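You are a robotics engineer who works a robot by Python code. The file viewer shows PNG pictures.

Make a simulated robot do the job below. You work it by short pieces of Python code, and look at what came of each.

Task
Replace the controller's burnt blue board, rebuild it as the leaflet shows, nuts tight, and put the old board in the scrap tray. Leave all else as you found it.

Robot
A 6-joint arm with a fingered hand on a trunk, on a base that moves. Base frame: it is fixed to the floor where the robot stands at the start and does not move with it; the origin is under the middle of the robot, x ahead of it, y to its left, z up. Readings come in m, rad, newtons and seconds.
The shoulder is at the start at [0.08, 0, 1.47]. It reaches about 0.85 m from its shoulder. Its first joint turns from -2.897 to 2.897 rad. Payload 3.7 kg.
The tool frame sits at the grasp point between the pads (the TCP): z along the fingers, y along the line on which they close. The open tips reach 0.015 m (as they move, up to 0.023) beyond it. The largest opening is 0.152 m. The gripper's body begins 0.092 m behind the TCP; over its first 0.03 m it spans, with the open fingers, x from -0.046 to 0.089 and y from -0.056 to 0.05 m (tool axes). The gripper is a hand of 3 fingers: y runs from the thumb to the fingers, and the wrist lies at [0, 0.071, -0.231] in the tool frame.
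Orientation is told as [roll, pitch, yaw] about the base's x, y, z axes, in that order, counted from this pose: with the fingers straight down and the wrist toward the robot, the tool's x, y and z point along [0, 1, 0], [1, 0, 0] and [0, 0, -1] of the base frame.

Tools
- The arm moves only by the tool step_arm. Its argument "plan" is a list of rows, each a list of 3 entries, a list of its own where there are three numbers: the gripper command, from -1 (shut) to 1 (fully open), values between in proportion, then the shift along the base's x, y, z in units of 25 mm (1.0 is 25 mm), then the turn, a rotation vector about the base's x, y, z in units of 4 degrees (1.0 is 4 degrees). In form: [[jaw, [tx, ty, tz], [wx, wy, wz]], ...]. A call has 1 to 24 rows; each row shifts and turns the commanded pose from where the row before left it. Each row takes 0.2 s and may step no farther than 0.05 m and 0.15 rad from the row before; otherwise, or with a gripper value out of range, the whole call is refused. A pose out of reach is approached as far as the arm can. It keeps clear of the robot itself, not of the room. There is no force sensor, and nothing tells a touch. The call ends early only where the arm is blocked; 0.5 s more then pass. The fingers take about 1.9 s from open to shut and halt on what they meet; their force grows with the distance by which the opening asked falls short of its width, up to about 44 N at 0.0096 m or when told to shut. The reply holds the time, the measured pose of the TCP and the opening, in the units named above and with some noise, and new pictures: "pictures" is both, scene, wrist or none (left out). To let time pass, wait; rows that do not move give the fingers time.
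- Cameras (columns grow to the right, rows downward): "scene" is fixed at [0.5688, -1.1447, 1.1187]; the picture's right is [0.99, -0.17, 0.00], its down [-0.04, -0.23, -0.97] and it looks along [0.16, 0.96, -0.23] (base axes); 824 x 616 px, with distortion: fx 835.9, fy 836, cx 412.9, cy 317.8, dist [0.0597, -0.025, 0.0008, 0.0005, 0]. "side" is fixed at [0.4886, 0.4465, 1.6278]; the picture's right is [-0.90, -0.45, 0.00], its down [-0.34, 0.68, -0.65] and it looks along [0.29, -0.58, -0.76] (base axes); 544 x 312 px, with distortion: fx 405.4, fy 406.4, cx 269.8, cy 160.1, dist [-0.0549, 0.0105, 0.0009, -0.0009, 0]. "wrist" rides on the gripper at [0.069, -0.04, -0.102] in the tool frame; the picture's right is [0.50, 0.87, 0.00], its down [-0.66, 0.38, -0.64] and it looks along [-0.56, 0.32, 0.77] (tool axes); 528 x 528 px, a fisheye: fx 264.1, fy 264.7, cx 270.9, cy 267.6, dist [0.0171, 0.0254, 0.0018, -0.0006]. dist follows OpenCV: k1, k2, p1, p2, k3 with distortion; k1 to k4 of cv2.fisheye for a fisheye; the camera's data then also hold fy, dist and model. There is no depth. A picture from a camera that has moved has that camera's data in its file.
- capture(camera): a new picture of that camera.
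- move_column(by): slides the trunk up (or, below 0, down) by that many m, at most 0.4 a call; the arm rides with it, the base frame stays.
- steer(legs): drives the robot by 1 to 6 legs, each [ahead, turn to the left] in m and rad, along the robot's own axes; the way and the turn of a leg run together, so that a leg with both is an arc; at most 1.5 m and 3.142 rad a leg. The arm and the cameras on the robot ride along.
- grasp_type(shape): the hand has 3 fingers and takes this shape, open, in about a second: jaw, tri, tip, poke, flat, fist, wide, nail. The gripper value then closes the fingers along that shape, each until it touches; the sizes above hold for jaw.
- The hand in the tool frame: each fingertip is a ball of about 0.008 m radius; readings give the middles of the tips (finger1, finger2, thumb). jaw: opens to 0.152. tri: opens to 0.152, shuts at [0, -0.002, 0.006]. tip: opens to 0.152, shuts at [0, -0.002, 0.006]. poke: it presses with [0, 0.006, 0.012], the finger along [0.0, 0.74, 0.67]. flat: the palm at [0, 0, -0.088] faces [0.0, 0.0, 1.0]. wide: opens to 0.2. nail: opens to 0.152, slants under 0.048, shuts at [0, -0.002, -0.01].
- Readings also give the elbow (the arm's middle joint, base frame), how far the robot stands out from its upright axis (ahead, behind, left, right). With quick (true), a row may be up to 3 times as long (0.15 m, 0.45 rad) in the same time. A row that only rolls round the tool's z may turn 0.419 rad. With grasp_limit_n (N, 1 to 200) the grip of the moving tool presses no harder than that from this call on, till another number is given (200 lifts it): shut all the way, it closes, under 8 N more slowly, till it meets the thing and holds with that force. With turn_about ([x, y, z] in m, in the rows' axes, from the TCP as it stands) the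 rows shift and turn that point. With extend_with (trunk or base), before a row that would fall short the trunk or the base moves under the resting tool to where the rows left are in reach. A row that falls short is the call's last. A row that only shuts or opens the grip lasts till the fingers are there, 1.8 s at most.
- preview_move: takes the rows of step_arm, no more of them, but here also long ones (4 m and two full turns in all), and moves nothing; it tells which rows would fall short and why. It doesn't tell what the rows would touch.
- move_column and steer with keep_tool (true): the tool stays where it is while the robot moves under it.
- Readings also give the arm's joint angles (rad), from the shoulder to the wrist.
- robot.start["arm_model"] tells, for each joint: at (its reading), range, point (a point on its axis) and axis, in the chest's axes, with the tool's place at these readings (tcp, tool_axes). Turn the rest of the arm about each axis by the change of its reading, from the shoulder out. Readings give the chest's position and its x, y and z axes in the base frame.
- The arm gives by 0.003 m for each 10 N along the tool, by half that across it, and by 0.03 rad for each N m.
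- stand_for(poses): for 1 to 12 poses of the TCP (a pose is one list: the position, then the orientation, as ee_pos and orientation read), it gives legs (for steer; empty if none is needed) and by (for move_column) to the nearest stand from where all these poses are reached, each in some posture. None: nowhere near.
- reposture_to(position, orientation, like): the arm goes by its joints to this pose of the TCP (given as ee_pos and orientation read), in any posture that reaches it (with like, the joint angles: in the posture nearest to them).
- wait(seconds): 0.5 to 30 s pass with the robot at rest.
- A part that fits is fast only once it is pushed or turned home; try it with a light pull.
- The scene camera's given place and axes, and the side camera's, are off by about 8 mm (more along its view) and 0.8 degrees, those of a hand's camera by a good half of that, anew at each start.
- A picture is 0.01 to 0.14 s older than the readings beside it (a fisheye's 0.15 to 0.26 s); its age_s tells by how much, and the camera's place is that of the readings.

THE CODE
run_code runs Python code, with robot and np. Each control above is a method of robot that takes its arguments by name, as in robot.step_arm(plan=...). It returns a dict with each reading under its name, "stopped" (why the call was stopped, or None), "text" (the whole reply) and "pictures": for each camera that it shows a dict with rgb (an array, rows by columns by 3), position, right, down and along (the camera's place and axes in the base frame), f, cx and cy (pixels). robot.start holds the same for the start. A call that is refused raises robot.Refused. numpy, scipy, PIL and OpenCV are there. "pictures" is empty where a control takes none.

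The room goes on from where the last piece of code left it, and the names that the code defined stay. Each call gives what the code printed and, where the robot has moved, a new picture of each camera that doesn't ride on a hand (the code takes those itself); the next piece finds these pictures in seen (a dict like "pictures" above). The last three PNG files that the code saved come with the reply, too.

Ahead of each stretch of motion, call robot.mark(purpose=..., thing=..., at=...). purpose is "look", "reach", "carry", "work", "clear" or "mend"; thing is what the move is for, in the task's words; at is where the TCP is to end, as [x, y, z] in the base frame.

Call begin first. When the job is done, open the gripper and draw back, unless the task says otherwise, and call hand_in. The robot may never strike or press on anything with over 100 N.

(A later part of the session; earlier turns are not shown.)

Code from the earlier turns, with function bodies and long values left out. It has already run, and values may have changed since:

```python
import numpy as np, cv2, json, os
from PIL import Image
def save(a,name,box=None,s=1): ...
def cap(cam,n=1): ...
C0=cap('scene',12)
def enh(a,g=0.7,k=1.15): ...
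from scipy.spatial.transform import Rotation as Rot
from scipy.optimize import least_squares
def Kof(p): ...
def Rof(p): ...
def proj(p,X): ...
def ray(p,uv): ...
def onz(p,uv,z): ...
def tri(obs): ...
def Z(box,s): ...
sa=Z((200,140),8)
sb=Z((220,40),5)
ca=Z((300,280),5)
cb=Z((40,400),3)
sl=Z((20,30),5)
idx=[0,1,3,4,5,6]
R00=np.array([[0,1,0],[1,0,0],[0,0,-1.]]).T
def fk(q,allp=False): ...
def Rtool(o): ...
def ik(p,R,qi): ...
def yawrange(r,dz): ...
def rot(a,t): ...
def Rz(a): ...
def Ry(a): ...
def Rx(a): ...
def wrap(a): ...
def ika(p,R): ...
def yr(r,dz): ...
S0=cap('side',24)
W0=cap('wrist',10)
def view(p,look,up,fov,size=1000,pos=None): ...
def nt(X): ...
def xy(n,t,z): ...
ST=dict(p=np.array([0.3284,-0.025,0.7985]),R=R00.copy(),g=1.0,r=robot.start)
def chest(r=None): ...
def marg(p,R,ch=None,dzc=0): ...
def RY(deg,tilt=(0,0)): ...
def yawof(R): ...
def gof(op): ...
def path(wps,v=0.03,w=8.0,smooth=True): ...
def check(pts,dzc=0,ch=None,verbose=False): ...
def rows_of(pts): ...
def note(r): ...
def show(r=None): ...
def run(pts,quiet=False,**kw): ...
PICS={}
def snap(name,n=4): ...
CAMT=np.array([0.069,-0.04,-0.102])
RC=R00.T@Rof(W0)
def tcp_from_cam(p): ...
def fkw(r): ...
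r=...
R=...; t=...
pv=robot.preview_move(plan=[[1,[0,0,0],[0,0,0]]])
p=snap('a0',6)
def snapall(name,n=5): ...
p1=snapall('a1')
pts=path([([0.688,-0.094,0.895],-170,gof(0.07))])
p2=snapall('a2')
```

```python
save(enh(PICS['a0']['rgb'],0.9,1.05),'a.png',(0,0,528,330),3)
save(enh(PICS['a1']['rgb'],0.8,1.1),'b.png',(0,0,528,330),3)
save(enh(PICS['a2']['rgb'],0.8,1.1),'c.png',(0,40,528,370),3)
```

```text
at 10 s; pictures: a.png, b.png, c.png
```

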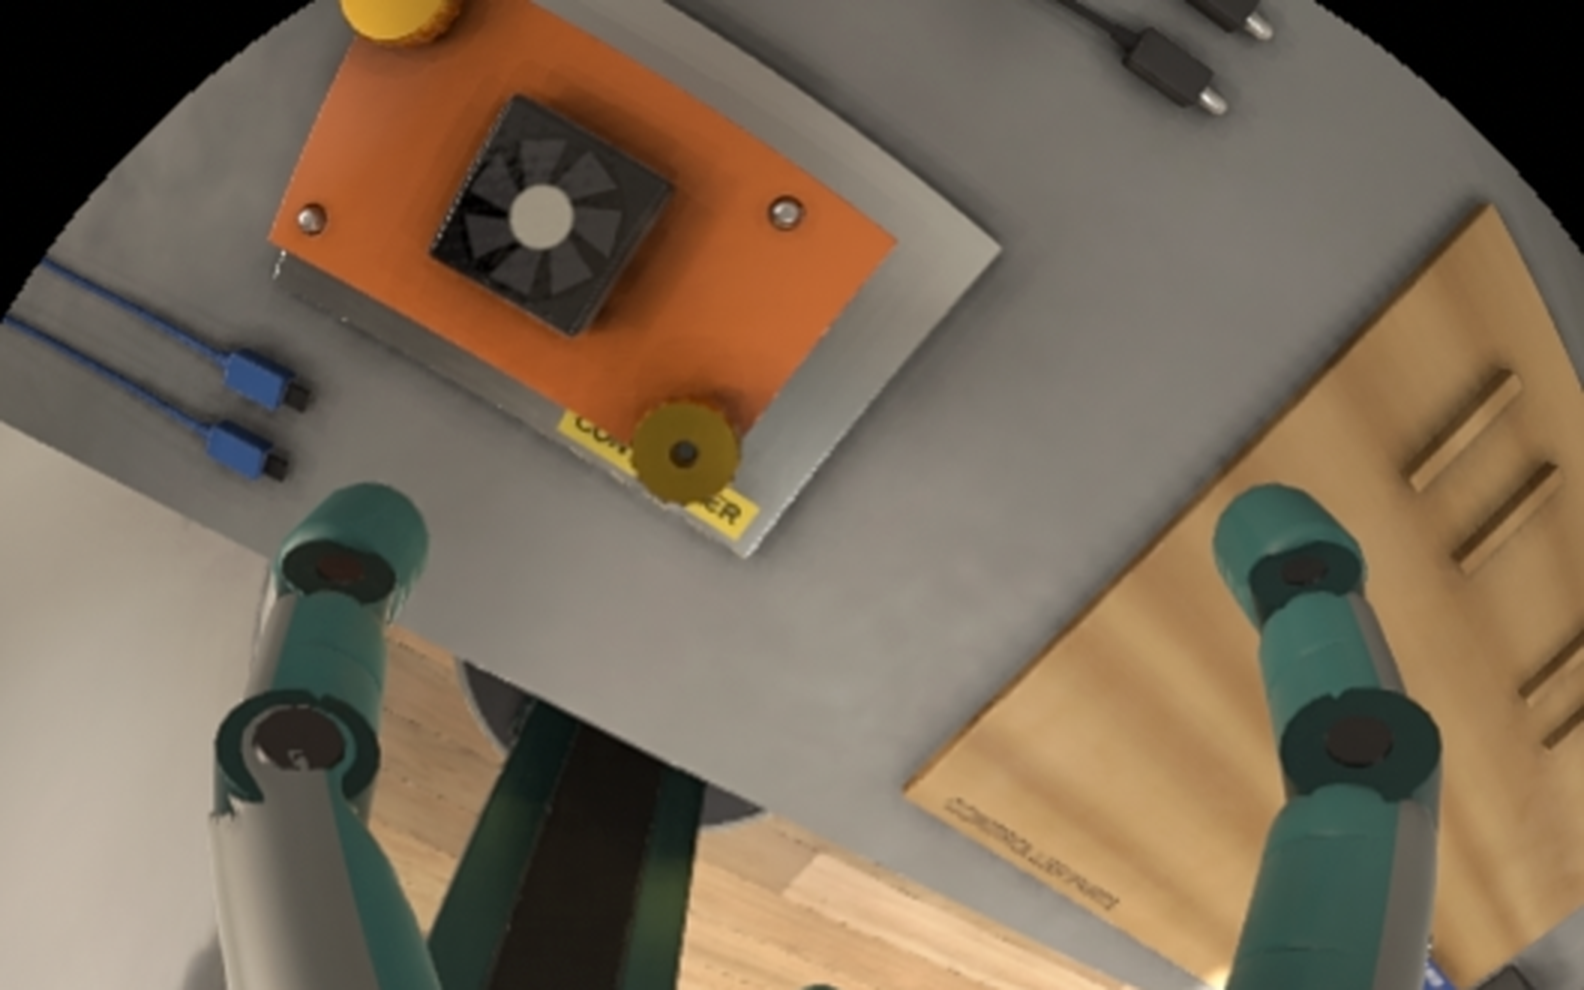

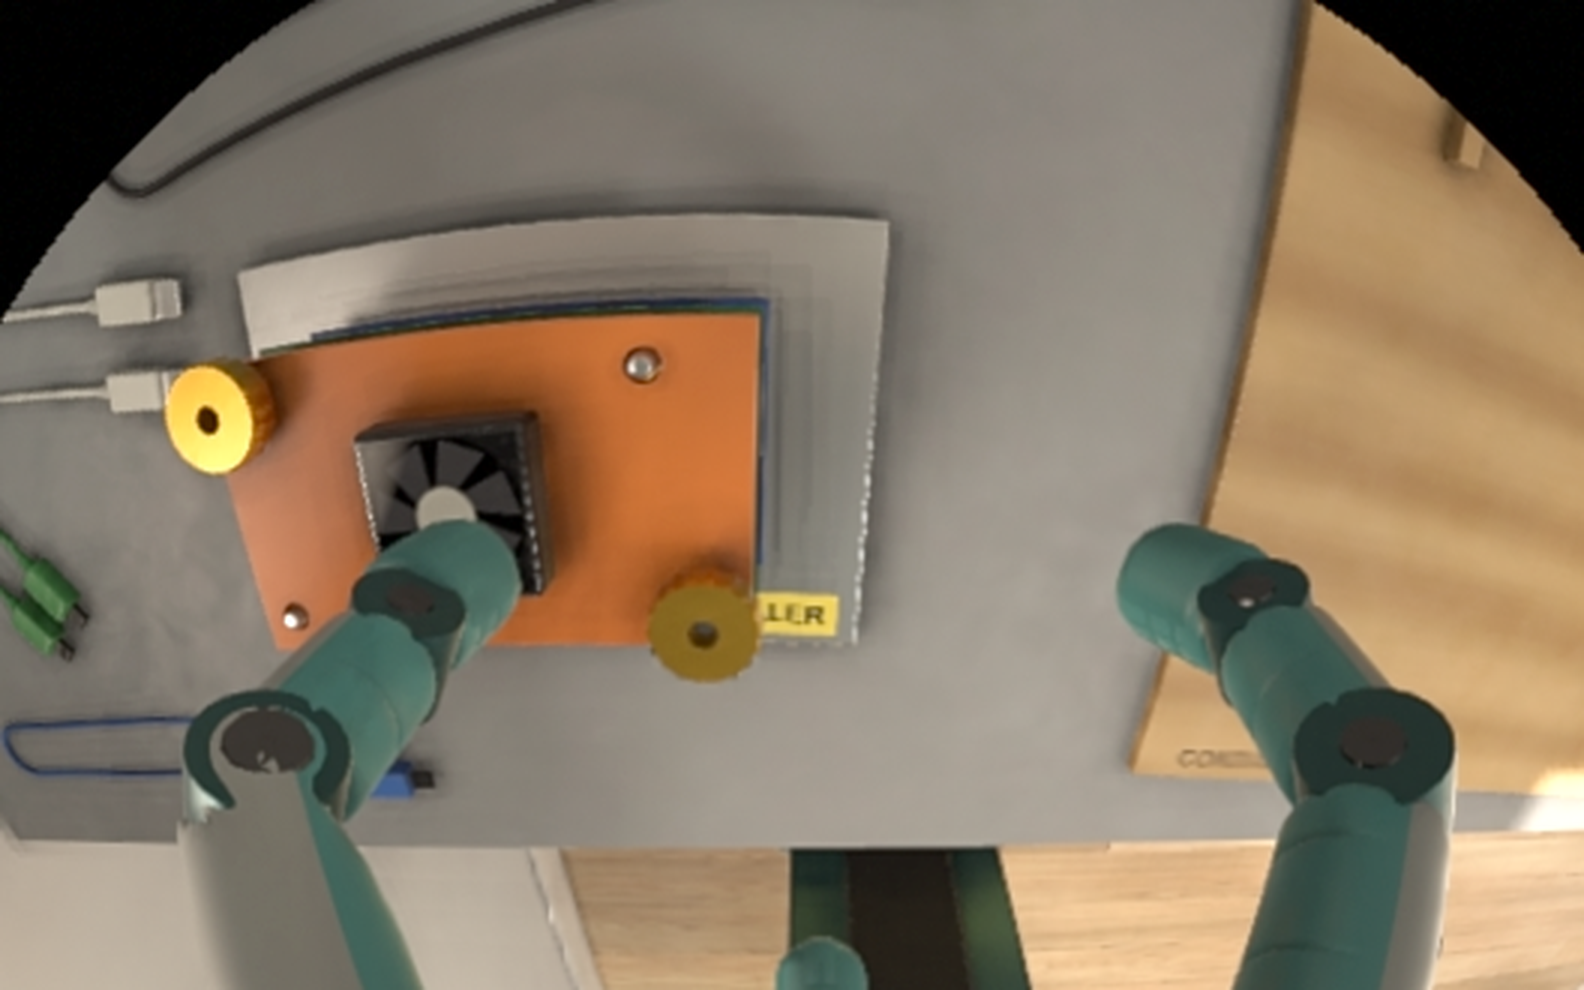

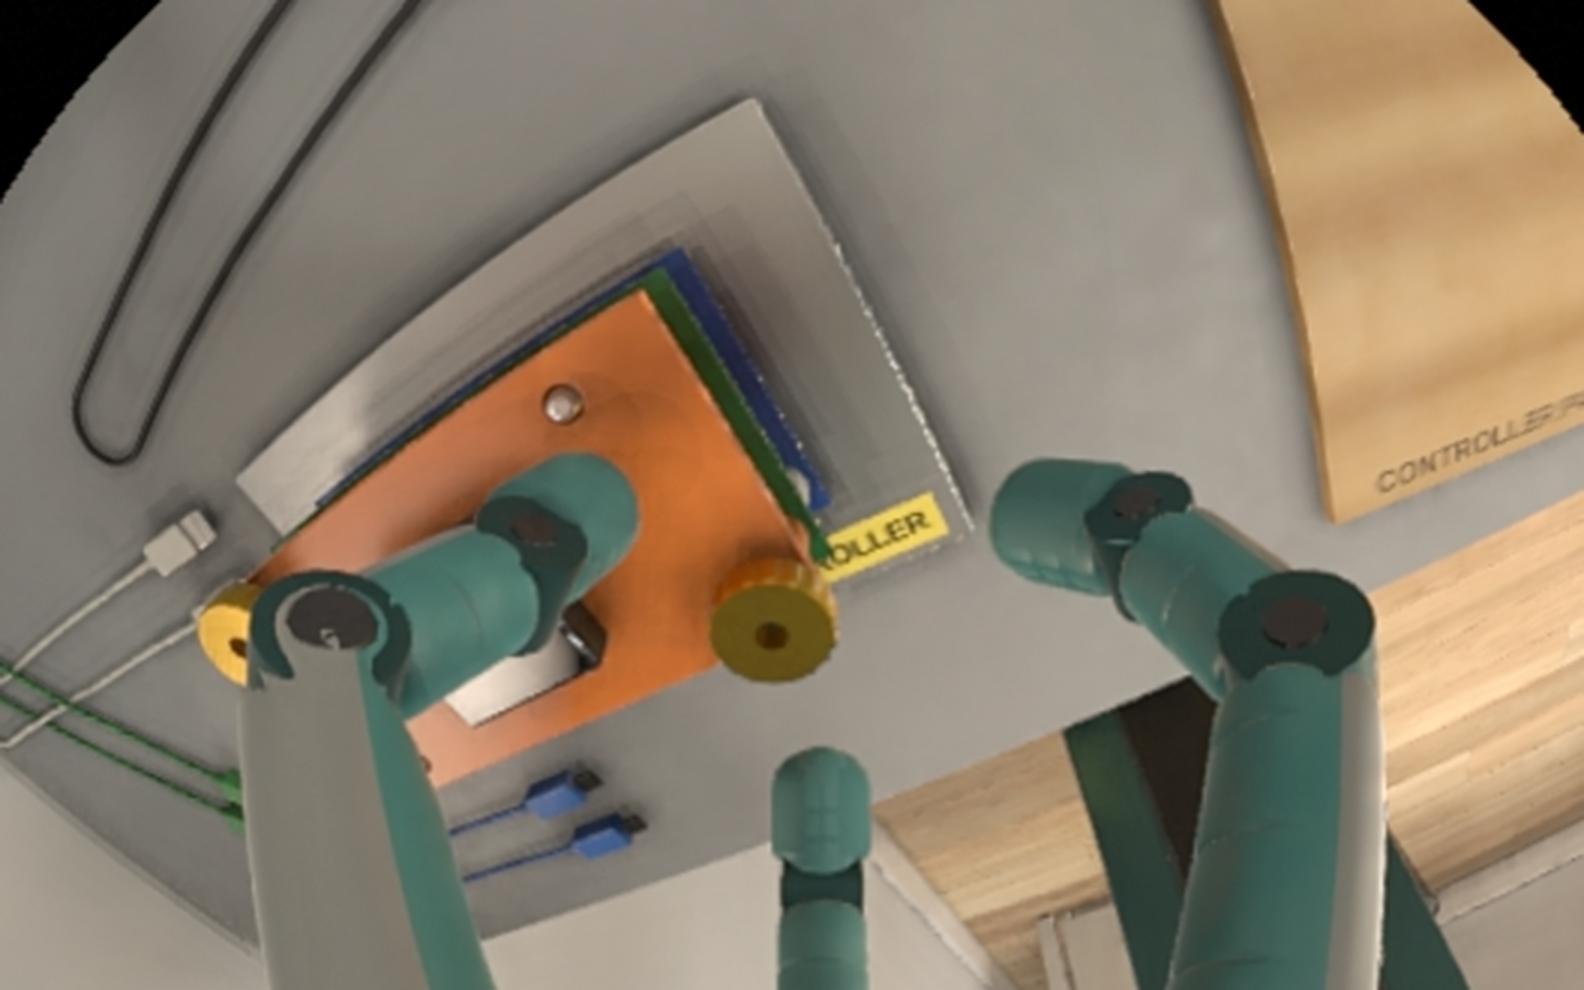

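```python
z3=Z((0,0),3); z3b=Z((0,40),3); cc=Z((280,220),5)
OBS={}
def ob(name,view,uv,sig=0.7): OBS.setdefault(name,{})[view]=(np.array(uv,float),sig)
for n,u in dict(nutA=(684,453),sFR=(786,212),sNL=(311,218),fan=(541,216),cFR=(898,241),cNL=(270,238),pFR=(1002,249),pNR=(747,558),matNL=(906,793),matFL=(1491,203),labR=(741,540),labR2=(760,511),r1n=(1419,487),r1f=(1521,379),r2n=(1464,570),r2f=(1561,478),bl1=(303,400),bl2=(283,467)).items(): ob(n,'a0',z3(*u))
for n,u in dict(nutA=(704,634),nutB=(208,419),sFR=(643,365),sNL=(295,617),fan=(446,511),cFR=(758,313),cNL=(279,650),pFR=(888,222),pNR=(857,645),pFL=(239,272),matNL=(1136,773),labR=(836,636),labR2=(838,597),bFR=(768,299),bFL=(311,333),bl2=(432,778),r1n=(1470,167)).items(): ob(n,'a1',z3(*u))
for n,u in dict(nutA=(772,635),nutB=(240,648),sFR=(563,403),cFR=(645,290),pFR=(757,98),pNR=(974,531),pFL=(237,481),matNL=(1336,522),labR=(948,531),labR2=(932,492),bFR=(684,249),bFL=(315,503),bl1=(596,777),bl2=(643,822)).items(): ob(n,'a2',z3b(*u))
for n,u in dict(nutA=sa(763,345),nutB=sa(339,427),fan=sa(551,389),sFR=sa(598,277),sNL=sa(466,578),cFR=sa(635,222),pNR=sa(937,513),pFL=sa(180,578),matNL=sb(712,762),matFL=sb(289,415),r1f=sb(391,390),r1n=sb(465,443),r2f=sb(453,356),r2n=sb(527,403),bl1=sa(607,912),bl2=sa(680,985),nbFL=sb(917,357),hFL=sb(938,357),hNL=sb(1018,409),r4f=sb(625,246),r4n=sb(702,289),lfTR=sl(865,48),lfBR=sl(1105,567)).items(): ob(n,'side',u,0.5)
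for n,u in dict(nutA=ca(335,226),nutB=ca(631,153),fan=ca(489,193),sFR=ca(553,268),cFR=ca(573,296),pNR=ca(143,537),pFR=ca(627,565),pFL=ca(766,375),matNL=cb(660,32),matFL=cb(1468,90),nbFL=cb(582,380),hFL=cb(532,392),hNL=cb(340,373),r1f=cb(1371,112),r1n=cb(1203,104),r2f=cb(1353,164),r2n=cb(1175,155),r4f=cb(1282,364),r4n=cb(1068,348),bl1=ca(122,367),bl2=ca(214,371),lfTR=(685,186),lfBR=(546,398)).items(): ob(n,'scene',u,0.6)
# fingertip silhouettes' centres (view, tip index, pixel)
TIPS=[('a0',2,z3(371,540)),('a0',0,z3(1270,540)),('a1',2,z3(462,577)),('a1',0,z3(1175,580)),('a1',1,z3(822,982)),('a2',2,z3b(579,511)),('a2',0,z3b(1049,518)),('a2',1,z3b(821,795))]
def tcp_prior(p):
    t,R=tcp_from_cam(p); r=p['r']; c=p['cmd']
    return (t+np.array(r['ee_pos'])+c[0])/3, Rot.from_matrix([R,Rtool(r['orientation']),RY(c[1])]).mean().as_matrix()
def setcam(p,pos,R):
    q=dict(p); q['position']=np.array(pos); q['right'],q['down'],q['along']=R.T; return q
def wcam(p,t,R,m): return setcam(p,t+R@(CAMT+m[:3]),R@Rot.from_rotvec(m[3:]).as_matrix()@RC)
def fcam(p,m): return setcam(p,p['position']+m[:3],Rot.from_rotvec(m[3:]).as_matrix()@Rof(p))
def BA(views):
    names=[n for n in OBS if len([v for v in OBS[n] if v in views or v in('side','scene')])>=2]
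    pri={v:tcp_prior(PICS[v]) for v in views}
    def cams(x):
        C={'side':fcam(S0,x[6:12]),'scene':fcam(C0,x[12:18])}; TT={}
        for i,v in enumerate(views):
            d=x[18+6*i:24+6*i]; TT[v]=(pri[v][0]+d[:3],Rot.from_rotvec(d[3:]).as_matrix()@pri[v][1]); C[v]=wcam(PICS[v],*TT[v],x[:6])
        return C,TT
    n0=18+6*len(views); C,_=cams(np.zeros(n0))
    X0=np.array([tri([(C[v],o[0]) for v,o in OBS[n].items() if v in C])[0] for n in names])
    byv={v:[(i,OBS[n][v]) for i,n in enumerate(names) if v in OBS[n]] for v in C}
    byv={v:(np.array([i for i,o in l]),np.array([o[0] for i,o in l]),np.array([o[1] for i,o in l])) for v,l in byv.items() if l}
    sig=np.r_[[.003]*3,[.006]*3,([.007]*3+[.011]*3)*2,([.0005]*3+[.002]*3)*len(views)]
    def res(x,det=False):
        C,TT=cams(x); X=x[n0+2:].reshape(-1,3); out=[x[:n0]/sig,x[n0:n0+2]/0.0015]; D={}
        for v,(ii,uv,s) in byv.items():
            e=proj(C[v],X[ii])-uv; out.append((e/s[:,None]).ravel()); D[v]={names[i]:np.round(k,1).tolist() for i,k in zip(ii,e) if np.abs(k).max()>0.9}
        for v,k,uv in TIPS:
            f=np.array(PICS[v]['r']['fingertips'][k]); f=f+np.r_[f[:2]/np.linalg.norm(f[:2])*x[n0],x[n0+1]-0.001]
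            e=proj(C[v],TT[v][0]+TT[v][1]@f)[0]-uv; out.append(e/1.2); D[v]['tip%d'%k]=np.round(e,1).tolist()
        return D if det else np.concatenate(out)
    r=least_squares(res,np.r_[np.zeros(n0+2),X0.ravel()],x_scale=0.001,loss='soft_l1',max_nfev=40)
    cov=np.linalg.inv(r.jac.T@r.jac); sd_=np.sqrt(np.diag(cov))
    return r.x,sd_,dict(zip(names,r.x[n0+2:].reshape(-1,3))),dict(zip(names,sd_[n0+2:].reshape(-1,3))),cams(r.x),res(r.x,True)
x,sdv,PT3,PS,(CAM,TT),D=BA(['a0','a1','a2'])
print('wrist',x[:6],sdv[:6]); print('side',x[6:12]); print('scene',x[12:18]); print(x[18:38]); 
for k in PT3: print(k,PT3[k],np.round(PS[k]*1000,1))
print(D)
```

```text
wrist [ 0.0014 -0.0021 -0.0059  0.0004  0.0008  0.0022] [0.0009 0.0007 0.0022 0.0036 0.0036 0.0034]
side [-0.0015 -0.0022 -0.0023  0.0007  0.0006  0.0075]
scene [ 0.0034 -0.0043  0.0074  0.0148 -0.005   0.0015]
[-0.0001  0.0001 -0.0002 -0.0003  0.0008 -0.0001  0.0005 -0.0001 -0.0001 -0.0005 -0.0024 -0.0008 -0.0003  0.0001  0.0004  0.0008  0.0011  0.0003  0.0021
  0.001 ]
nutA [ 0.6897 -0.0822  0.881 ] [0.8 0.7 2.4]
sFR [ 0.7463 -0.0919  0.8694] [0.8 0.7 2.4]
sNL [0.7321 0.0194 0.8694] [1.  1.3 2.6]
fan [ 0.7369 -0.042   0.879 ] [0.9 0.9 2.5]
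cFR [ 0.7465 -0.117   0.8676] [0.8 0.6 2.5]
cNL [0.727  0.0302 0.8705] [1.1 3.1 4.3]
pFR [ 0.7552 -0.1525  0.8061] [0.9 0.7 2.7]
pNR [ 0.6359 -0.1025  0.8046] [1.  0.8 2.7]
matNL [ 0.55   -0.1871  0.805 ] [1.3 1.  2.7]
matFL [ 0.8442 -0.3055  0.807 ] [1.4 1.7 2.8]
labR [ 0.6446 -0.0989  0.8115] [1.9 0.9 4.6]
labR2 [ 0.6538 -0.1029  0.8049] [1.7 0.9 4.4]
r1n [ 0.7413 -0.3245  0.8145] [1.1 1.7 2.7]
r1f [ 0.7968 -0.3445  0.8156] [1.3 1.9 2.8]
r2n [ 0.7226 -0.3697  0.814 ] [1.3 2.1 2.8]
r2f [ 0.7775 -0.3902  0.8153] [1.5 2.4 2.9]
bl1 [0.6668 0.0621 0.8044] [1.2 1.6 2.9]
bl2 [0.6405 0.0722 0.8028] [1.3 1.6 2.8]
nutB [ 0.7838 -0.0017  0.8812] [1.  1.4 2.5]
pFL [0.8287 0.0229 0.8066] [1.3 1.5 2.8]
bFR [ 0.7463 -0.1158  0.8156] [0.9 1.  5.6]
bFL [0.7971 0.0038 0.8175] [1.6 3.6 5.4]
nbFL [ 0.5338 -0.5098  0.8168] [2.  3.3 3.3]
hFL [ 0.5212 -0.5153  0.8171] [2.  3.4 3.4]
hNL [ 0.4697 -0.494   0.8166] [2.2 3.3 3.4]
r4f [ 0.7219 -0.5278  0.815 ] [1.8 3.4 3.3]
r4n [ 0.6653 -0.5102  0.8157] [1.7 3.2 3.2]
lfTR [ 1.0426 -0.235   1.0666] [2.5 3.  2.8]
lfBR [ 0.9008 -0.1929  0.8046] [1.6 2.  2.8]
{'side': {}, 'scene': {'bl1': [17.1, 0.7], 'bl2': [-19.3, -0.0]}, 'a0': {'r2f': [0.2, -1.3], 'bl2': [0.9, 0.4], 'tip2': [-1.7, 0.0], 'tip0': [1.9, -0.3]}, 'a1': {'tip2': [-0.7, 2.4], 'tip0': [-2.5, 2.8], 'tip1': [-0.4, -2.6]}, 'a2': {'cFR': [-1.1, -0.2], 'bl1': [-0.2, 2.0], 'tip2': [1.9, 0.1], 'tip0': [0.1, -2.2], 'tip1': [0.9, -0.1]}}
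at 10 s; pictures: none, as the robot has not moved
```

```python
OBS['bl1']['scene'],OBS['bl2']['scene']=OBS['bl2']['scene'],OBS['bl1']['scene']
x,sdv,PT3,PS,(CAM,TT),D=BA(['a0','a1','a2'])
from PIL import ImageDraw
def overlay(p,box,s,curves=(),pts=(),g=0.8,k=1.1):
    im=Image.fromarray(enh(p['rgb'],g,k)).crop(box); im=im.resize((im.width*s,im.height*s),Image.BICUBIC); d=ImageDraw.Draw(im)
    f=lambda uv:(uv-np.array(box[:2])+.5)*s-.5
    for c in curves:
        col=(0,255,255)
        if isinstance(c,tuple): c,col=c
        d.line([tuple(u) for u in f(proj(p,c))],fill=col,width=1)
    for X in pts:
        u=f(proj(p,X))[0]; d.line([u[0]-4,u[1],u[0]+4,u[1]],fill=(255,0,0)); d.line([u[0],u[1]-4,u[0],u[1]+4],fill=(255,0,0))
    return im
def circ(c,r,n=48,R=np.eye(3)):
    a=np.linspace(0,2*np.pi,n+1); return np.array(c)+(np.stack([np.cos(a),np.sin(a),0*a],1)*r)@R.T
def ball(p,c,r):
    a=c-p['position']; a/=np.linalg.norm(a); u=np.cross(a,[0.1,0.2,1]); u/=np.linalg.norm(u); return circ(c,r,R=np.array([u,np.cross(a,u),a]).T)
def withrgb(c,p): q=dict(c); q['rgb']=p['rgb']; return q
def tile(ims,name,cols=2):
    w=max(i.width for i in ims); h=max(i.height for i in ims); rows=(len(ims)+cols-1)//cols
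    o=Image.new('RGB',(w*cols,h*rows))
    for k,i in enumerate(ims): o.paste(i,((k%cols)*w,(k//cols)*h))
    o.save(name)
ims=[]
for v in ('a0','a1','a2'):
    c=withrgb(CAM['scene'],PICS[v]['scene']); tips=[TT[v][0]+TT[v][1]@np.array(f) for f in PICS[v]['r']['fingertips']]
    u=proj(c,np.mean(tips,0))[0].astype(int)
    ims.append(overlay(c,(u[0]-80,u[1]-35,u[0]+80,u[1]+35),7,[ball(c,t,0.008) for t in tips]+[circ(PT3['nutA'],0.0125)]))
tile(ims,'a.png',1)
c=CAM['a2']; tips=[TT['a2'][0]+TT['a2'][1]@np.array(f) for f in PICS['a2']['r']['fingertips']]
overlay(c,(140,160,400,350),5,[ball(c,t,0.008) for t in tips]+[circ(PT3['nutA'],0.0125)]).save('b.png')
print(x[:18],PT3['nutA'],D)
```

```text
[ 0.0015 -0.0023 -0.006  -0.0005  0.0005  0.0024 -0.001  -0.0023 -0.003   0.0002  0.0006  0.0071  0.0048 -0.0057  0.0073  0.0154 -0.0036  0.0028] [ 0.6897 -0.0822  0.8811] {'side': {}, 'scene': {}, 'a0': {'r2f': [0.3, -1.4], 'tip2': [-1.7, 0.1], 'tip0': [1.8, -0.3]}, 'a1': {'tip2': [-0.7, 2.4], 'tip0': [-2.5, 2.8], 'tip1': [-0.4, -2.7]}, 'a2': {'cFR': [-1.1, -0.2], 'bl1': [-0.4, 1.1], 'tip2': [1.9, 0.1], 'tip0': [0.1, -2.2], 'tip1': [1.0, -0.1]}}
at 10 s; pictures: a.png, b.png
```

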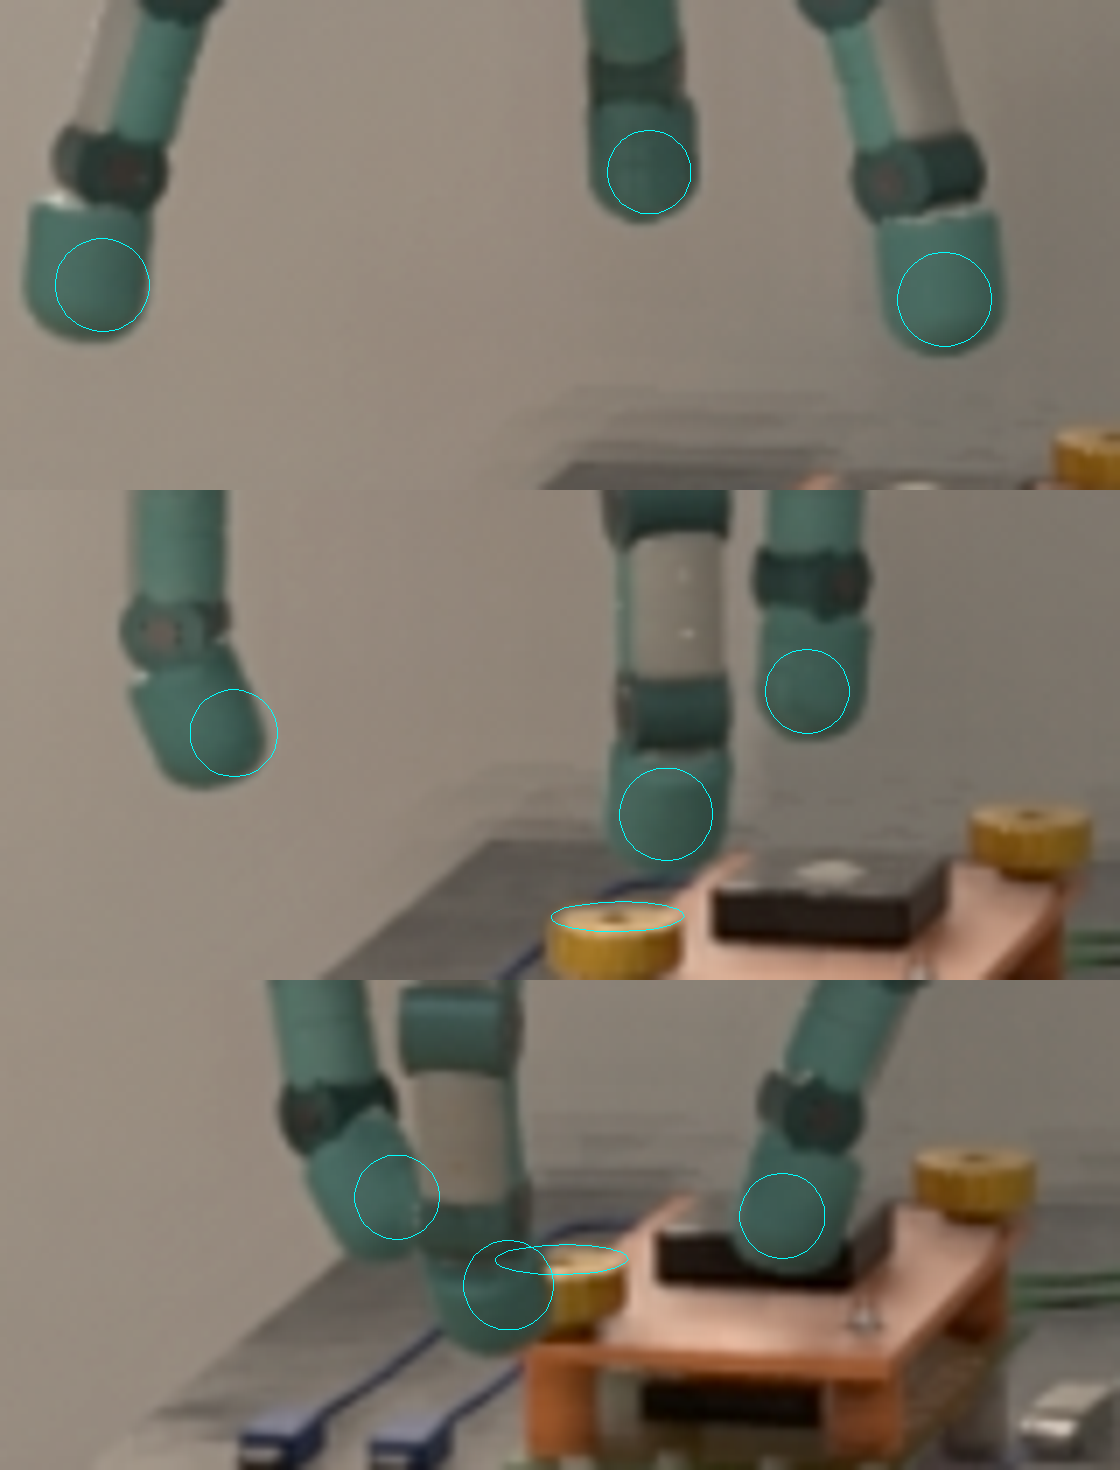

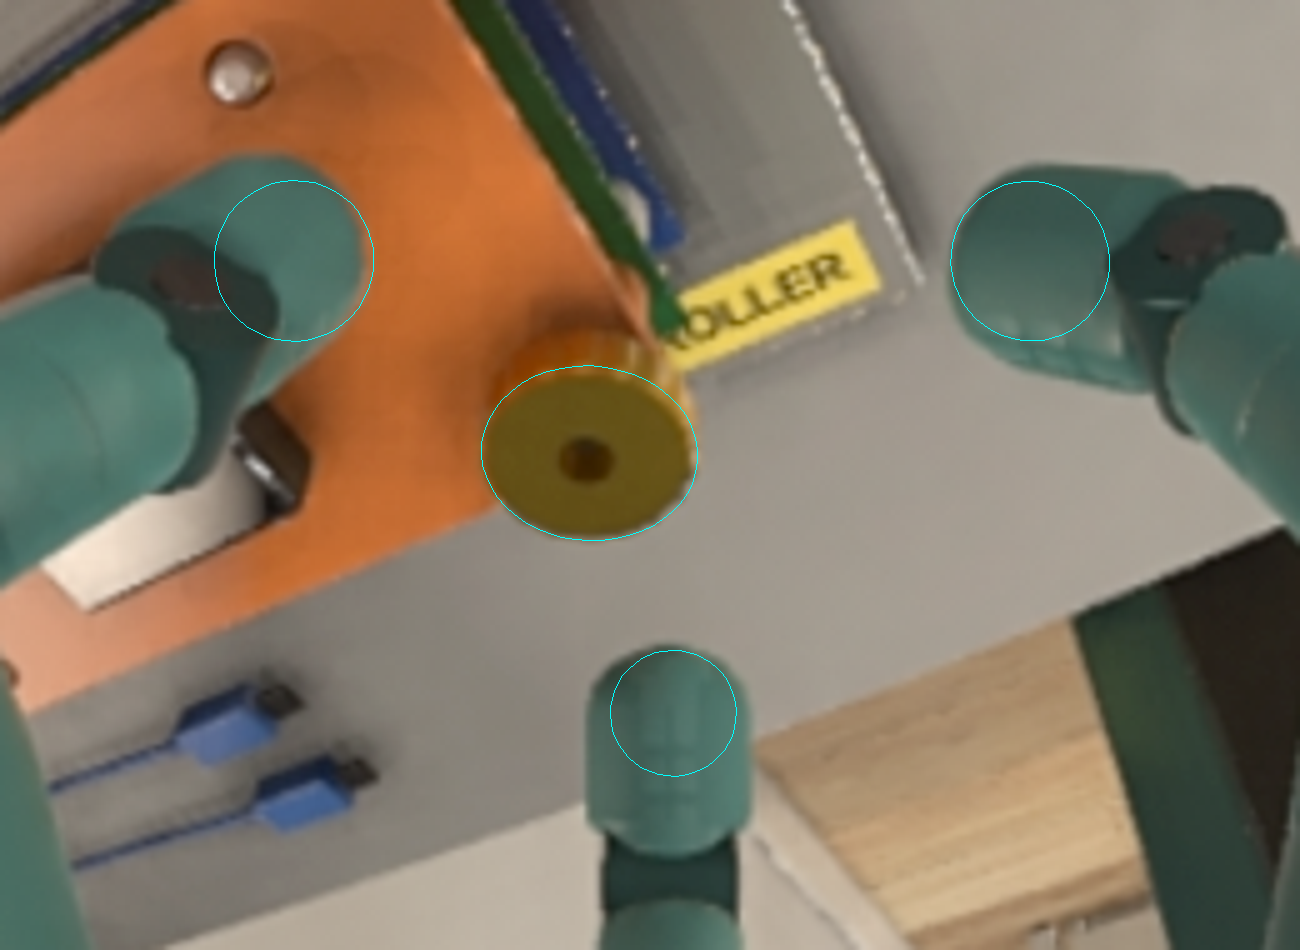

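```python
MW=x[:6].copy(); SC=CAM['scene']; SD=CAM['side']
def wc(p):
    if isinstance(p,str): p=PICS[p]
    return wcam(p,*tcp_prior(p),MW)
def scv(p,key='scene'):
    if isinstance(p,str): p=PICS[p]
    return withrgb(SC if key=='scene' else SD,p[key])
def tipsw(p):
    if isinstance(p,str): p=PICS[p]
    t,R=tcp_prior(p); return [t+R@np.array(f) for f in p['r']['fingertips']]
def look(name,c3=None,extra=(),hw=(100,85),sw=5):
    p=PICS[name]; c=wc(p); t,R=tcp_prior(p); c3=t-[0,0,0.008] if c3 is None else np.array(c3); tips=tipsw(p)
    u=proj(c,c3)[0].astype(int)
    overlay(c,(u[0]-hw[0],u[1]-hw[1],u[0]+hw[0],u[1]+hw[1]),sw,list(extra)).save('a.png')
    s=scv(p); u=proj(s,c3)[0].astype(int)
    overlay(s,(u[0]-60,u[1]-40,u[0]+60,u[1]+40),9,[ball(s,t_,0.008) for t_ in tips]).save('b.png')
robot.mark(purpose='reach',thing='near nut of the controller',at=[0.6897,-0.0822,0.888])
pts=path([([0.6897,-0.0822,0.893],-170,gof(0.05)),([0.6897,-0.0822,0.890],-170,gof(0.038))],v=0.005); print(len(pts),check(pts)); run(pts)
p=snapall('a3'); print(ST['r']['fingertips']); look('a3',extra=[circ(PT3['nutA'],0.0125)])
```

```text
5 0.16278805905391458
t 11.3 cmd [ 0.6897 -0.0822  0.89  ] -170.0 | d(mm) [-1.5  0.4 -0.1] ori [   0.1    0.2 -169.9] open 0.0349 stop None chest z 1.4712
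[[0.0188, 0.0093, 0.0041], [-0.0181, 0.0094, 0.0043], [-0.0006, -0.0253, 0.0048]]
at 11 s; pictures: scene, side, a.png, b.png
```

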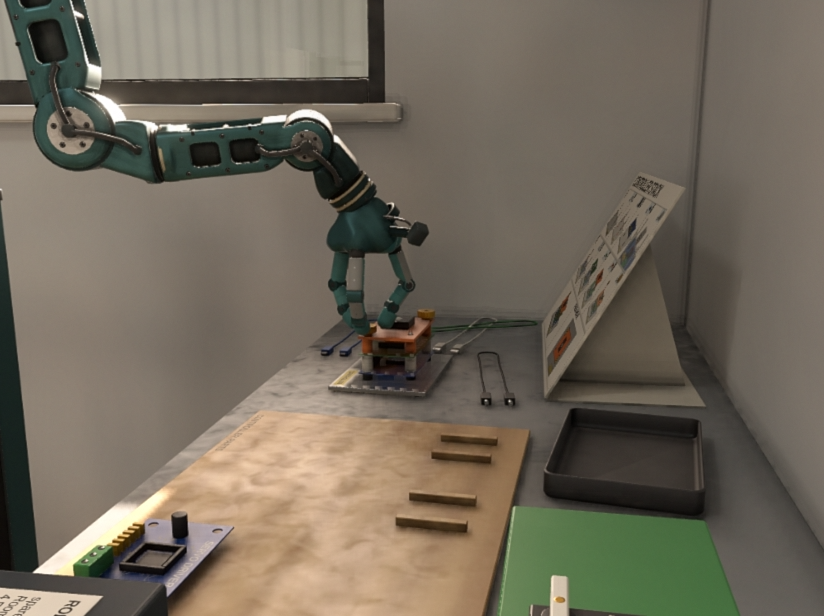

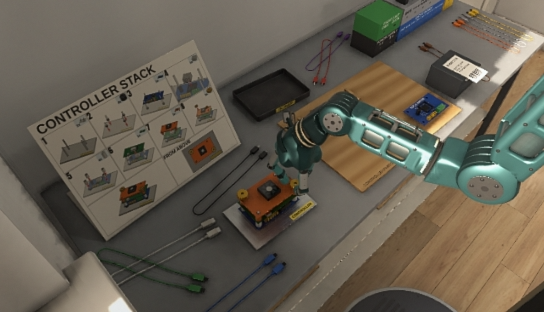

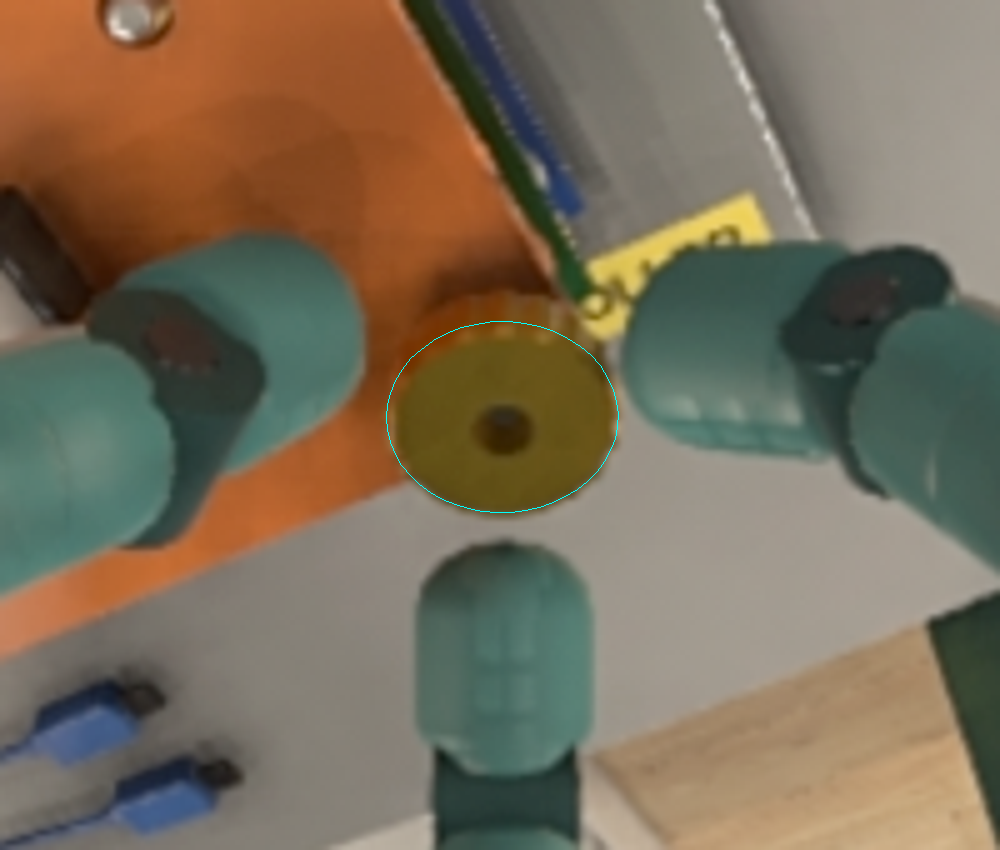

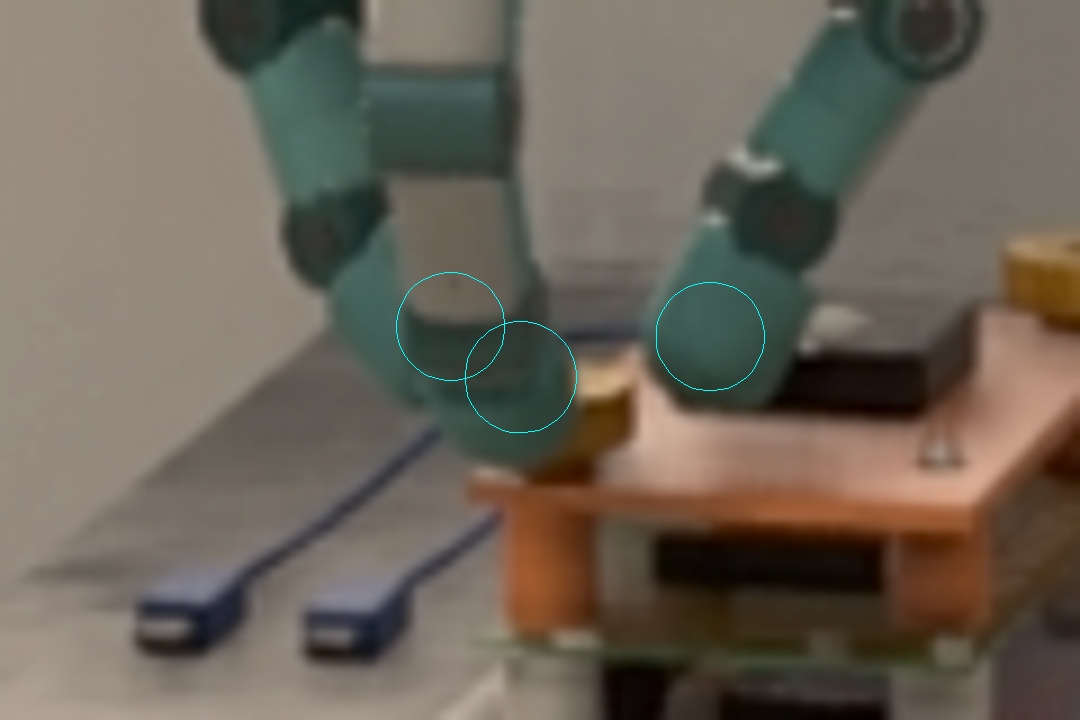

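```python
from scipy.ndimage import map_coordinates, gaussian_filter1d
def handmask(p):
    if 'mask' in p: return p['mask']
    if p['model']!='fisheye': return np.zeros(p['rgb'].shape[:2],bool)
    h=cv2.cvtColor(cv2.GaussianBlur(p['rgb'],(0,0),1),cv2.COLOR_RGB2HSV); m=((h[...,0]>68)&(h[...,0]<98)&(h[...,1]>35)).astype(np.uint8)
    m=cv2.morphologyEx(m,cv2.MORPH_OPEN,np.ones((5,5),np.uint8))
    m=cv2.morphologyEx(m,cv2.MORPH_CLOSE,cv2.getStructuringElement(cv2.MORPH_ELLIPSE,(15,15)))
    yy,xx=np.mgrid[:528,:528]
    m[(yy>400)|(np.hypot(xx-271,yy-268)>305)|((yy>262)&(xx>65)&(xx<175))|((yy>262)&(xx>390)&(xx<490))]=1
    return cv2.dilate(m,np.ones((7,7),np.uint8))>0
def edges(p,X,Tg,srch=3.0,minst=4.0,col=None):
    uv=proj(p,X); t=proj(p,X+Tg*2e-4)-uv; t/=np.linalg.norm(t,axis=1,keepdims=True)+1e-12; n=np.stack([t[:,1],-t[:,0]],1)
    s=np.arange(-srch-1.5,srch+1.51,0.25); im=p['rgb'].astype(np.float32); H,W=im.shape[:2]
    pr=0
    for k in (-0.7,0,0.7):
        G=uv[:,None]+n[:,None]*s[None,:,None]+k*t[:,None]
        pr=pr+np.stack([map_coordinates(im[...,c],[G[...,1],G[...,0]],order=1,mode='nearest') for c in range(3)],-1)/3
    d=gaussian_filter1d(pr,2.0,axis=1,order=1)*4
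    g=np.linalg.norm(d,axis=2) if col is None else np.maximum(d@np.array(col,float),0)
    gw=g*np.exp(-0.5*(s/(srch*1.0))**2); gw[:,:6]=0; gw[:,-6:]=0
    loc=np.zeros_like(g,bool); loc[:,1:-1]=(g[:,1:-1]>=g[:,:-2])&(g[:,1:-1]>=g[:,2:]); gw=gw*loc
    j=np.clip(gw.argmax(1),1,len(s)-2); i=np.arange(len(X)); a,b,c=g[i,j-1],g[i,j],g[i,j+1]
    o=s[j]+0.25*np.clip(0.5*(a-c)/np.minimum(a-2*b+c,-1e-9),-1,1); e=uv+n*o[:,None]
    m=handmask(p); ui=np.round(uv).astype(int); ins=(ui[:,0]>3)&(ui[:,0]<W-4)&(ui[:,1]>3)&(ui[:,1]<H-4)
    ok=ins&(gw.max(1)>0)&(b>minst); ok[ins]&=~m[ui[ins,1],ui[ins,0]]
    return e,n,ok
def seg(a,b,n=14,trim=0.06):
    a=np.array(a,float); b=np.array(b,float); u=np.linspace(trim,1-trim,n)[:,None]; d=(b-a)/np.linalg.norm(b-a); return a+(b-a)*u,np.tile(d,(n,1))
def arc(c,r,n=24,a0=0,a1=360,R=np.eye(3)):
    a=np.radians(a0+(a1-a0)*(np.arange(n)+.5)/n); return np.array(c)+r*np.stack([np.cos(a),np.sin(a),0*a],1)@R.T,np.stack([-np.sin(a),np.cos(a),0*a],1)@R.T
def rectc(c,ang,a,b,R=None):
    R=Rz(ang) if R is None else R; return [np.array(c)+R@np.array([i*a/2,j*b/2,0]) for i,j in((1,-1),(1,1),(-1,1),(-1,-1))]  # FR,FL,NL,NR
def rect(nm,c,ang,a,b,R=None):
    k=rectc(c,ang,a,b,R); return {nm+'F':seg(k[0],k[1],20),nm+'L':seg(k[1],k[2]),nm+'N':seg(k[2],k[3],20),nm+'R':seg(k[3],k[0])}
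def efit(P0,SG,build,camf,use,srchs=(4,2.5,1.5),sig=0.5,extra=None,verbose=True):
    "P0: dict of params, SG: dict of prior sigmas for the free ones; build(P)->curves; camf(P,v)->camera; use: {view:[curve names]}"
    P0={k:np.array(v,float) for k,v in P0.items()}; keys=list(SG); sz=[P0[k].size for k in keys]; of=np.r_[0,np.cumsum(sz)]
    sg=np.concatenate([np.broadcast_to(SG[k],P0[k].shape).ravel() for k in keys])
    def unp(x):
        P=dict(P0)
        for i,k in enumerate(keys): P[k]=P0[k]+(x[of[i]:of[i+1]]*sg[of[i]:of[i+1]]).reshape(P0[k].shape)
        return P
    x=np.zeros(of[-1])
    for sr in srchs:
        P=unp(x); B=build(P); M={}
        for v,l in use.items():
            c=camf(P,v); c['mask']=handmask(c); X=np.concatenate([B[k][0] for k in l]); Tg=np.concatenate([B[k][1] for k in l])
            e,n,ok=edges(c,X,Tg,sr); M[v]=(e[ok],n[ok],ok,np.concatenate([[k]*len(B[k][0]) for k in l])[ok])
        def parts(x):
            P=unp(x); B=build(P)
            return P,{v:np.sum((proj(camf(P,v),np.concatenate([B[k][0] for k in l])[M[v][2]])-M[v][0])*M[v][1],1) if M[v][2].any() else np.zeros(0) for v,l in use.items()}
        def res(x):
            P,rr=parts(x); e=np.concatenate(list(rr.values()))/sig; e=np.sign(e)*np.sqrt(np.log1p(e*e))*0.6
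            return np.concatenate([x,e]+([extra(P)] if extra else []))
        r=least_squares(res,x,max_nfev=15,diff_step=None); x=r.x
    P,rr=parts(x); sdx=np.sqrt(np.diag(np.linalg.inv(r.jac.T@r.jac)))*sg
    S={k:sdx[of[i]:of[i+1]] for i,k in enumerate(keys)}
    if verbose:
        for v in use: print(v,' '.join(f"{k}:{np.median(rr[v][M[v][3]==k]):.1f}/{np.median(np.abs(rr[v][M[v][3]==k])):.1f}({np.sum(M[v][3]==k)})" for k in use[v] if np.any(M[v][3]==k)))
    return P,S
def curvesof(B,l=None): return [v[0] for k,v in B.items() if l is None or k in l]
PHI=np.arctan2(*(PT3['pFR']-PT3['pNR'])[[1,0]]); print(np.degrees(PHI), np.linalg.norm(PT3['pFR']-PT3['pNR']),np.linalg.norm(PT3['pFR']-PT3['pFL']))
pc=(PT3['pFL']+PT3['pNR'])/2
for k in ('nutA','nutB','sFR','sNL','fan','cFR','cNL','bFR','bFL'): print(k,(PT3[k]-pc)@Rz(PHI))
```

```text
-22.75284307073366 0.12938357925842514 0.1899683978303617
nutA [-0.0228 -0.0555  0.0753]
nutB [0.0329 0.055  0.0756]
sFR [ 0.0331 -0.0425  0.0637]
sNL [-0.0228  0.0545  0.0639]
fan [ 0.0052 -0.0001  0.0734]
cFR [ 0.043  -0.0656  0.0619]
cNL [-0.0316  0.0622  0.0653]
bFR [ 0.0424 -0.0646  0.0101]
bFL [0.0429 0.0652 0.0121]
at 11 s; pictures: none, as the robot has not moved
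```

```python
P0=dict(c=[0.7369,-0.042],phi=PHI,zp=0.8058,po=[-0.005,0],ps=[0.13,0.19],zc=0.868,co=[0,0],cs=[0.076,0.13],cphi=0,zn=0.881,rn=0.012,rh=0.003,rch=0.0037,
  sA=[-0.028,-0.055],sB=[0.028,0.055],sNL=[-0.028,0.055],sFR=[0.028,-0.043],mw=MW,mat=[0.55,-0.187,0.805],mphi=np.radians(-22))
def L2W(P,l,z): return np.r_[P['c']+(Rz(P['phi'])@np.r_[l,0])[:2],z]
def build1(P):
    B=rect('p',L2W(P,P['po'],P['zp']),P['phi'],*P['ps']); B.update(rect('c',L2W(P,P['co'],P['zc']),P['phi']+P['cphi'],*P['cs']))
    for k in 'AB':
        B['n'+k]=arc(L2W(P,P['s'+k],P['zn']),P['rn'],30); B['h'+k]=arc(L2W(P,P['s'+k],P['zn']),P['rh'],16)
    for k in ('NL','FR'): B['h'+k]=arc(L2W(P,P['s'+k],P['zc']),P['rch'],16)
    B['mN']=seg(P['mat'],P['mat']+Rz(P['mphi'])@[0,-0.15,0]); B['mL']=seg(P['mat'],P['mat']+Rz(P['mphi'])@[0.3,0,0],20)
    return B
def camf(P,v):
    t,R=PRI[v]; d=P.get('d_'+v,np.zeros(6)); return wcam(PICS[v],t+d[:3],Rot.from_rotvec(d[3:]).as_matrix()@R,P['mw'])
PRI={v:tcp_prior(PICS[v]) for v in ('a0','a1','a2','a3')}
SG=dict(c=.003,phi=.02,zp=.003,po=.002,zc=.003,co=.0005,cphi=.005,cs=.001,zn=.003,rn=.001,rh=.001,rch=.001,sA=.0003,sB=.0003,sNL=.0003,sFR=.002,mw=[.001,.001,.0012,.004,.004,.004],mat=.003,mphi=.02,ps=.001)
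DS=[.0005]*3+[.002]*3
for v in PRI: P0['d_'+v]=np.zeros(6); SG['d_'+v]=DS
use={'a0':['pF','pR','cF','cL','cN','cR','nA','hA','hNL','hFR','mN'],'a1':['pF','pL','pR','cF','cL','cN','cR','nA','hA','nB','hB','hNL','hFR','mN'],'a2':['pF','pL','pR','cF','cN','cR','nA','hA','hFR','mN'],'a3':['pF','pR','cF','cN','cR','nA','hA','hFR','mN']}
P1,S1=efit(P0,SG,build1,camf,use)
for k in SG: print(k,np.round(P1[k]*1000,2),np.round(S1[k]*1000,2))
print(L2W(P1,P1['sA'],P1['zn']),L2W(P1,P1['sB'],P1['zn']),np.degrees(P1['phi']))
overlay(camf(P1,'a1'),(40,50,320,240),5,curvesof(build1(P1))).save('a.png')
overlay(camf(P1,'a3'),(60,70,360,330),4,curvesof(build1(P1))).save('b.png')
```

```text
a0 pF:-0.0/0.1(12) pR:-0.0/0.1(14) cF:0.1/0.1(14) cL:-0.0/0.0(10) cN:0.0/0.1(18) cR:-0.3/0.3(12) nA:0.2/0.3(29) hA:0.0/0.1(16) hNL:0.2/0.3(16) hFR:-0.1/0.5(16) mN:-0.0/0.1(14)
a1 pF:-0.1/0.1(20) pL:-0.1/0.1(4) pR:-0.0/0.1(14) cF:0.1/0.2(20) cL:0.1/0.2(11) cN:0.2/0.2(8) cR:-0.2/0.3(13) nA:0.1/0.2(29) hA:0.0/0.1(16) nB:0.2/0.2(30) hB:-0.1/0.1(16) hNL:0.1/0.2(15) hFR:-0.1/0.4(15) mN:0.1/0.1(5)
a2 pF:0.0/0.1(20) pL:0.1/0.2(4) pR:0.0/0.1(14) cF:-0.0/0.1(20) cN:-0.1/0.1(10) cR:0.2/0.2(14) nA:-0.2/0.3(30) hA:0.0/0.2(16) hFR:-0.3/0.4(16) mN:0.0/0.1(10)
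a3 pF:0.0/0.1(20) pR:-0.1/0.1(14) cF:-0.1/0.2(20) cN:-0.1/0.1(11) cR:0.1/0.1(14) nA:-0.2/0.2(29) hA:0.1/0.1(16) hFR:-0.0/0.2(16) mN:-0.0/0.1(8)
c [736.78 -42.25] [0.65 0.61]
phi -394.55 [4.05]
zp 806.47 [1.32]
po [-4.84  0.2 ] [0.57 0.47]
zc 867.29 [1.07]
co [-0.07 -0.05] [0.21 0.23]
cphi 0.05 [2.03]
cs [ 76.22 130.84] [0.28 0.39]
zn 881.42 [1.03]
rn 11.97 [0.07]
rh 3.19 [0.07]
rch 3.61 [0.08]
sA [-27.93 -54.98] [0.23 0.24]
sB [27.92 54.81] [0.22 0.26]
sNL [-27.97  55.15] [0.23 0.25]
sFR [ 28.16 -41.63] [0.25 0.27]
mw [ 1.67 -2.86 -5.75 -3.66  1.53  2.12] [0.58 0.61 0.97 2.3  2.32 3.74]
mat [ 549.71 -186.88  806.08] [1.88 2.84 2.01]
mphi -389.31 [7.07]
ps [130.02 190.03] [0.97 0.81]
d_a0 [-0.25  0.1  -0.14 -0.59  0.67 -0.15] [0.42 0.42 0.35 1.8  1.77 1.49]
d_a1 [ 0.39 -0.07 -0.06 -1.2  -1.34 -0.62] [0.29 0.29 0.31 1.62 1.58 1.44]
d_a2 [-0.63  0.2   0.25  1.08  0.43  1.27] [0.33 0.33 0.32 1.73 1.58 1.45]
d_a3 [ 0.5  -0.22 -0.09 -0.04  0.34 -0.28] [0.32 0.33 0.31 1.71 1.58 1.44]
[ 0.6899 -0.0823  0.8814] [ 0.7836 -0.0024  0.8814] -22.60616004779086
at 11 s; pictures: a.png, b.png
```

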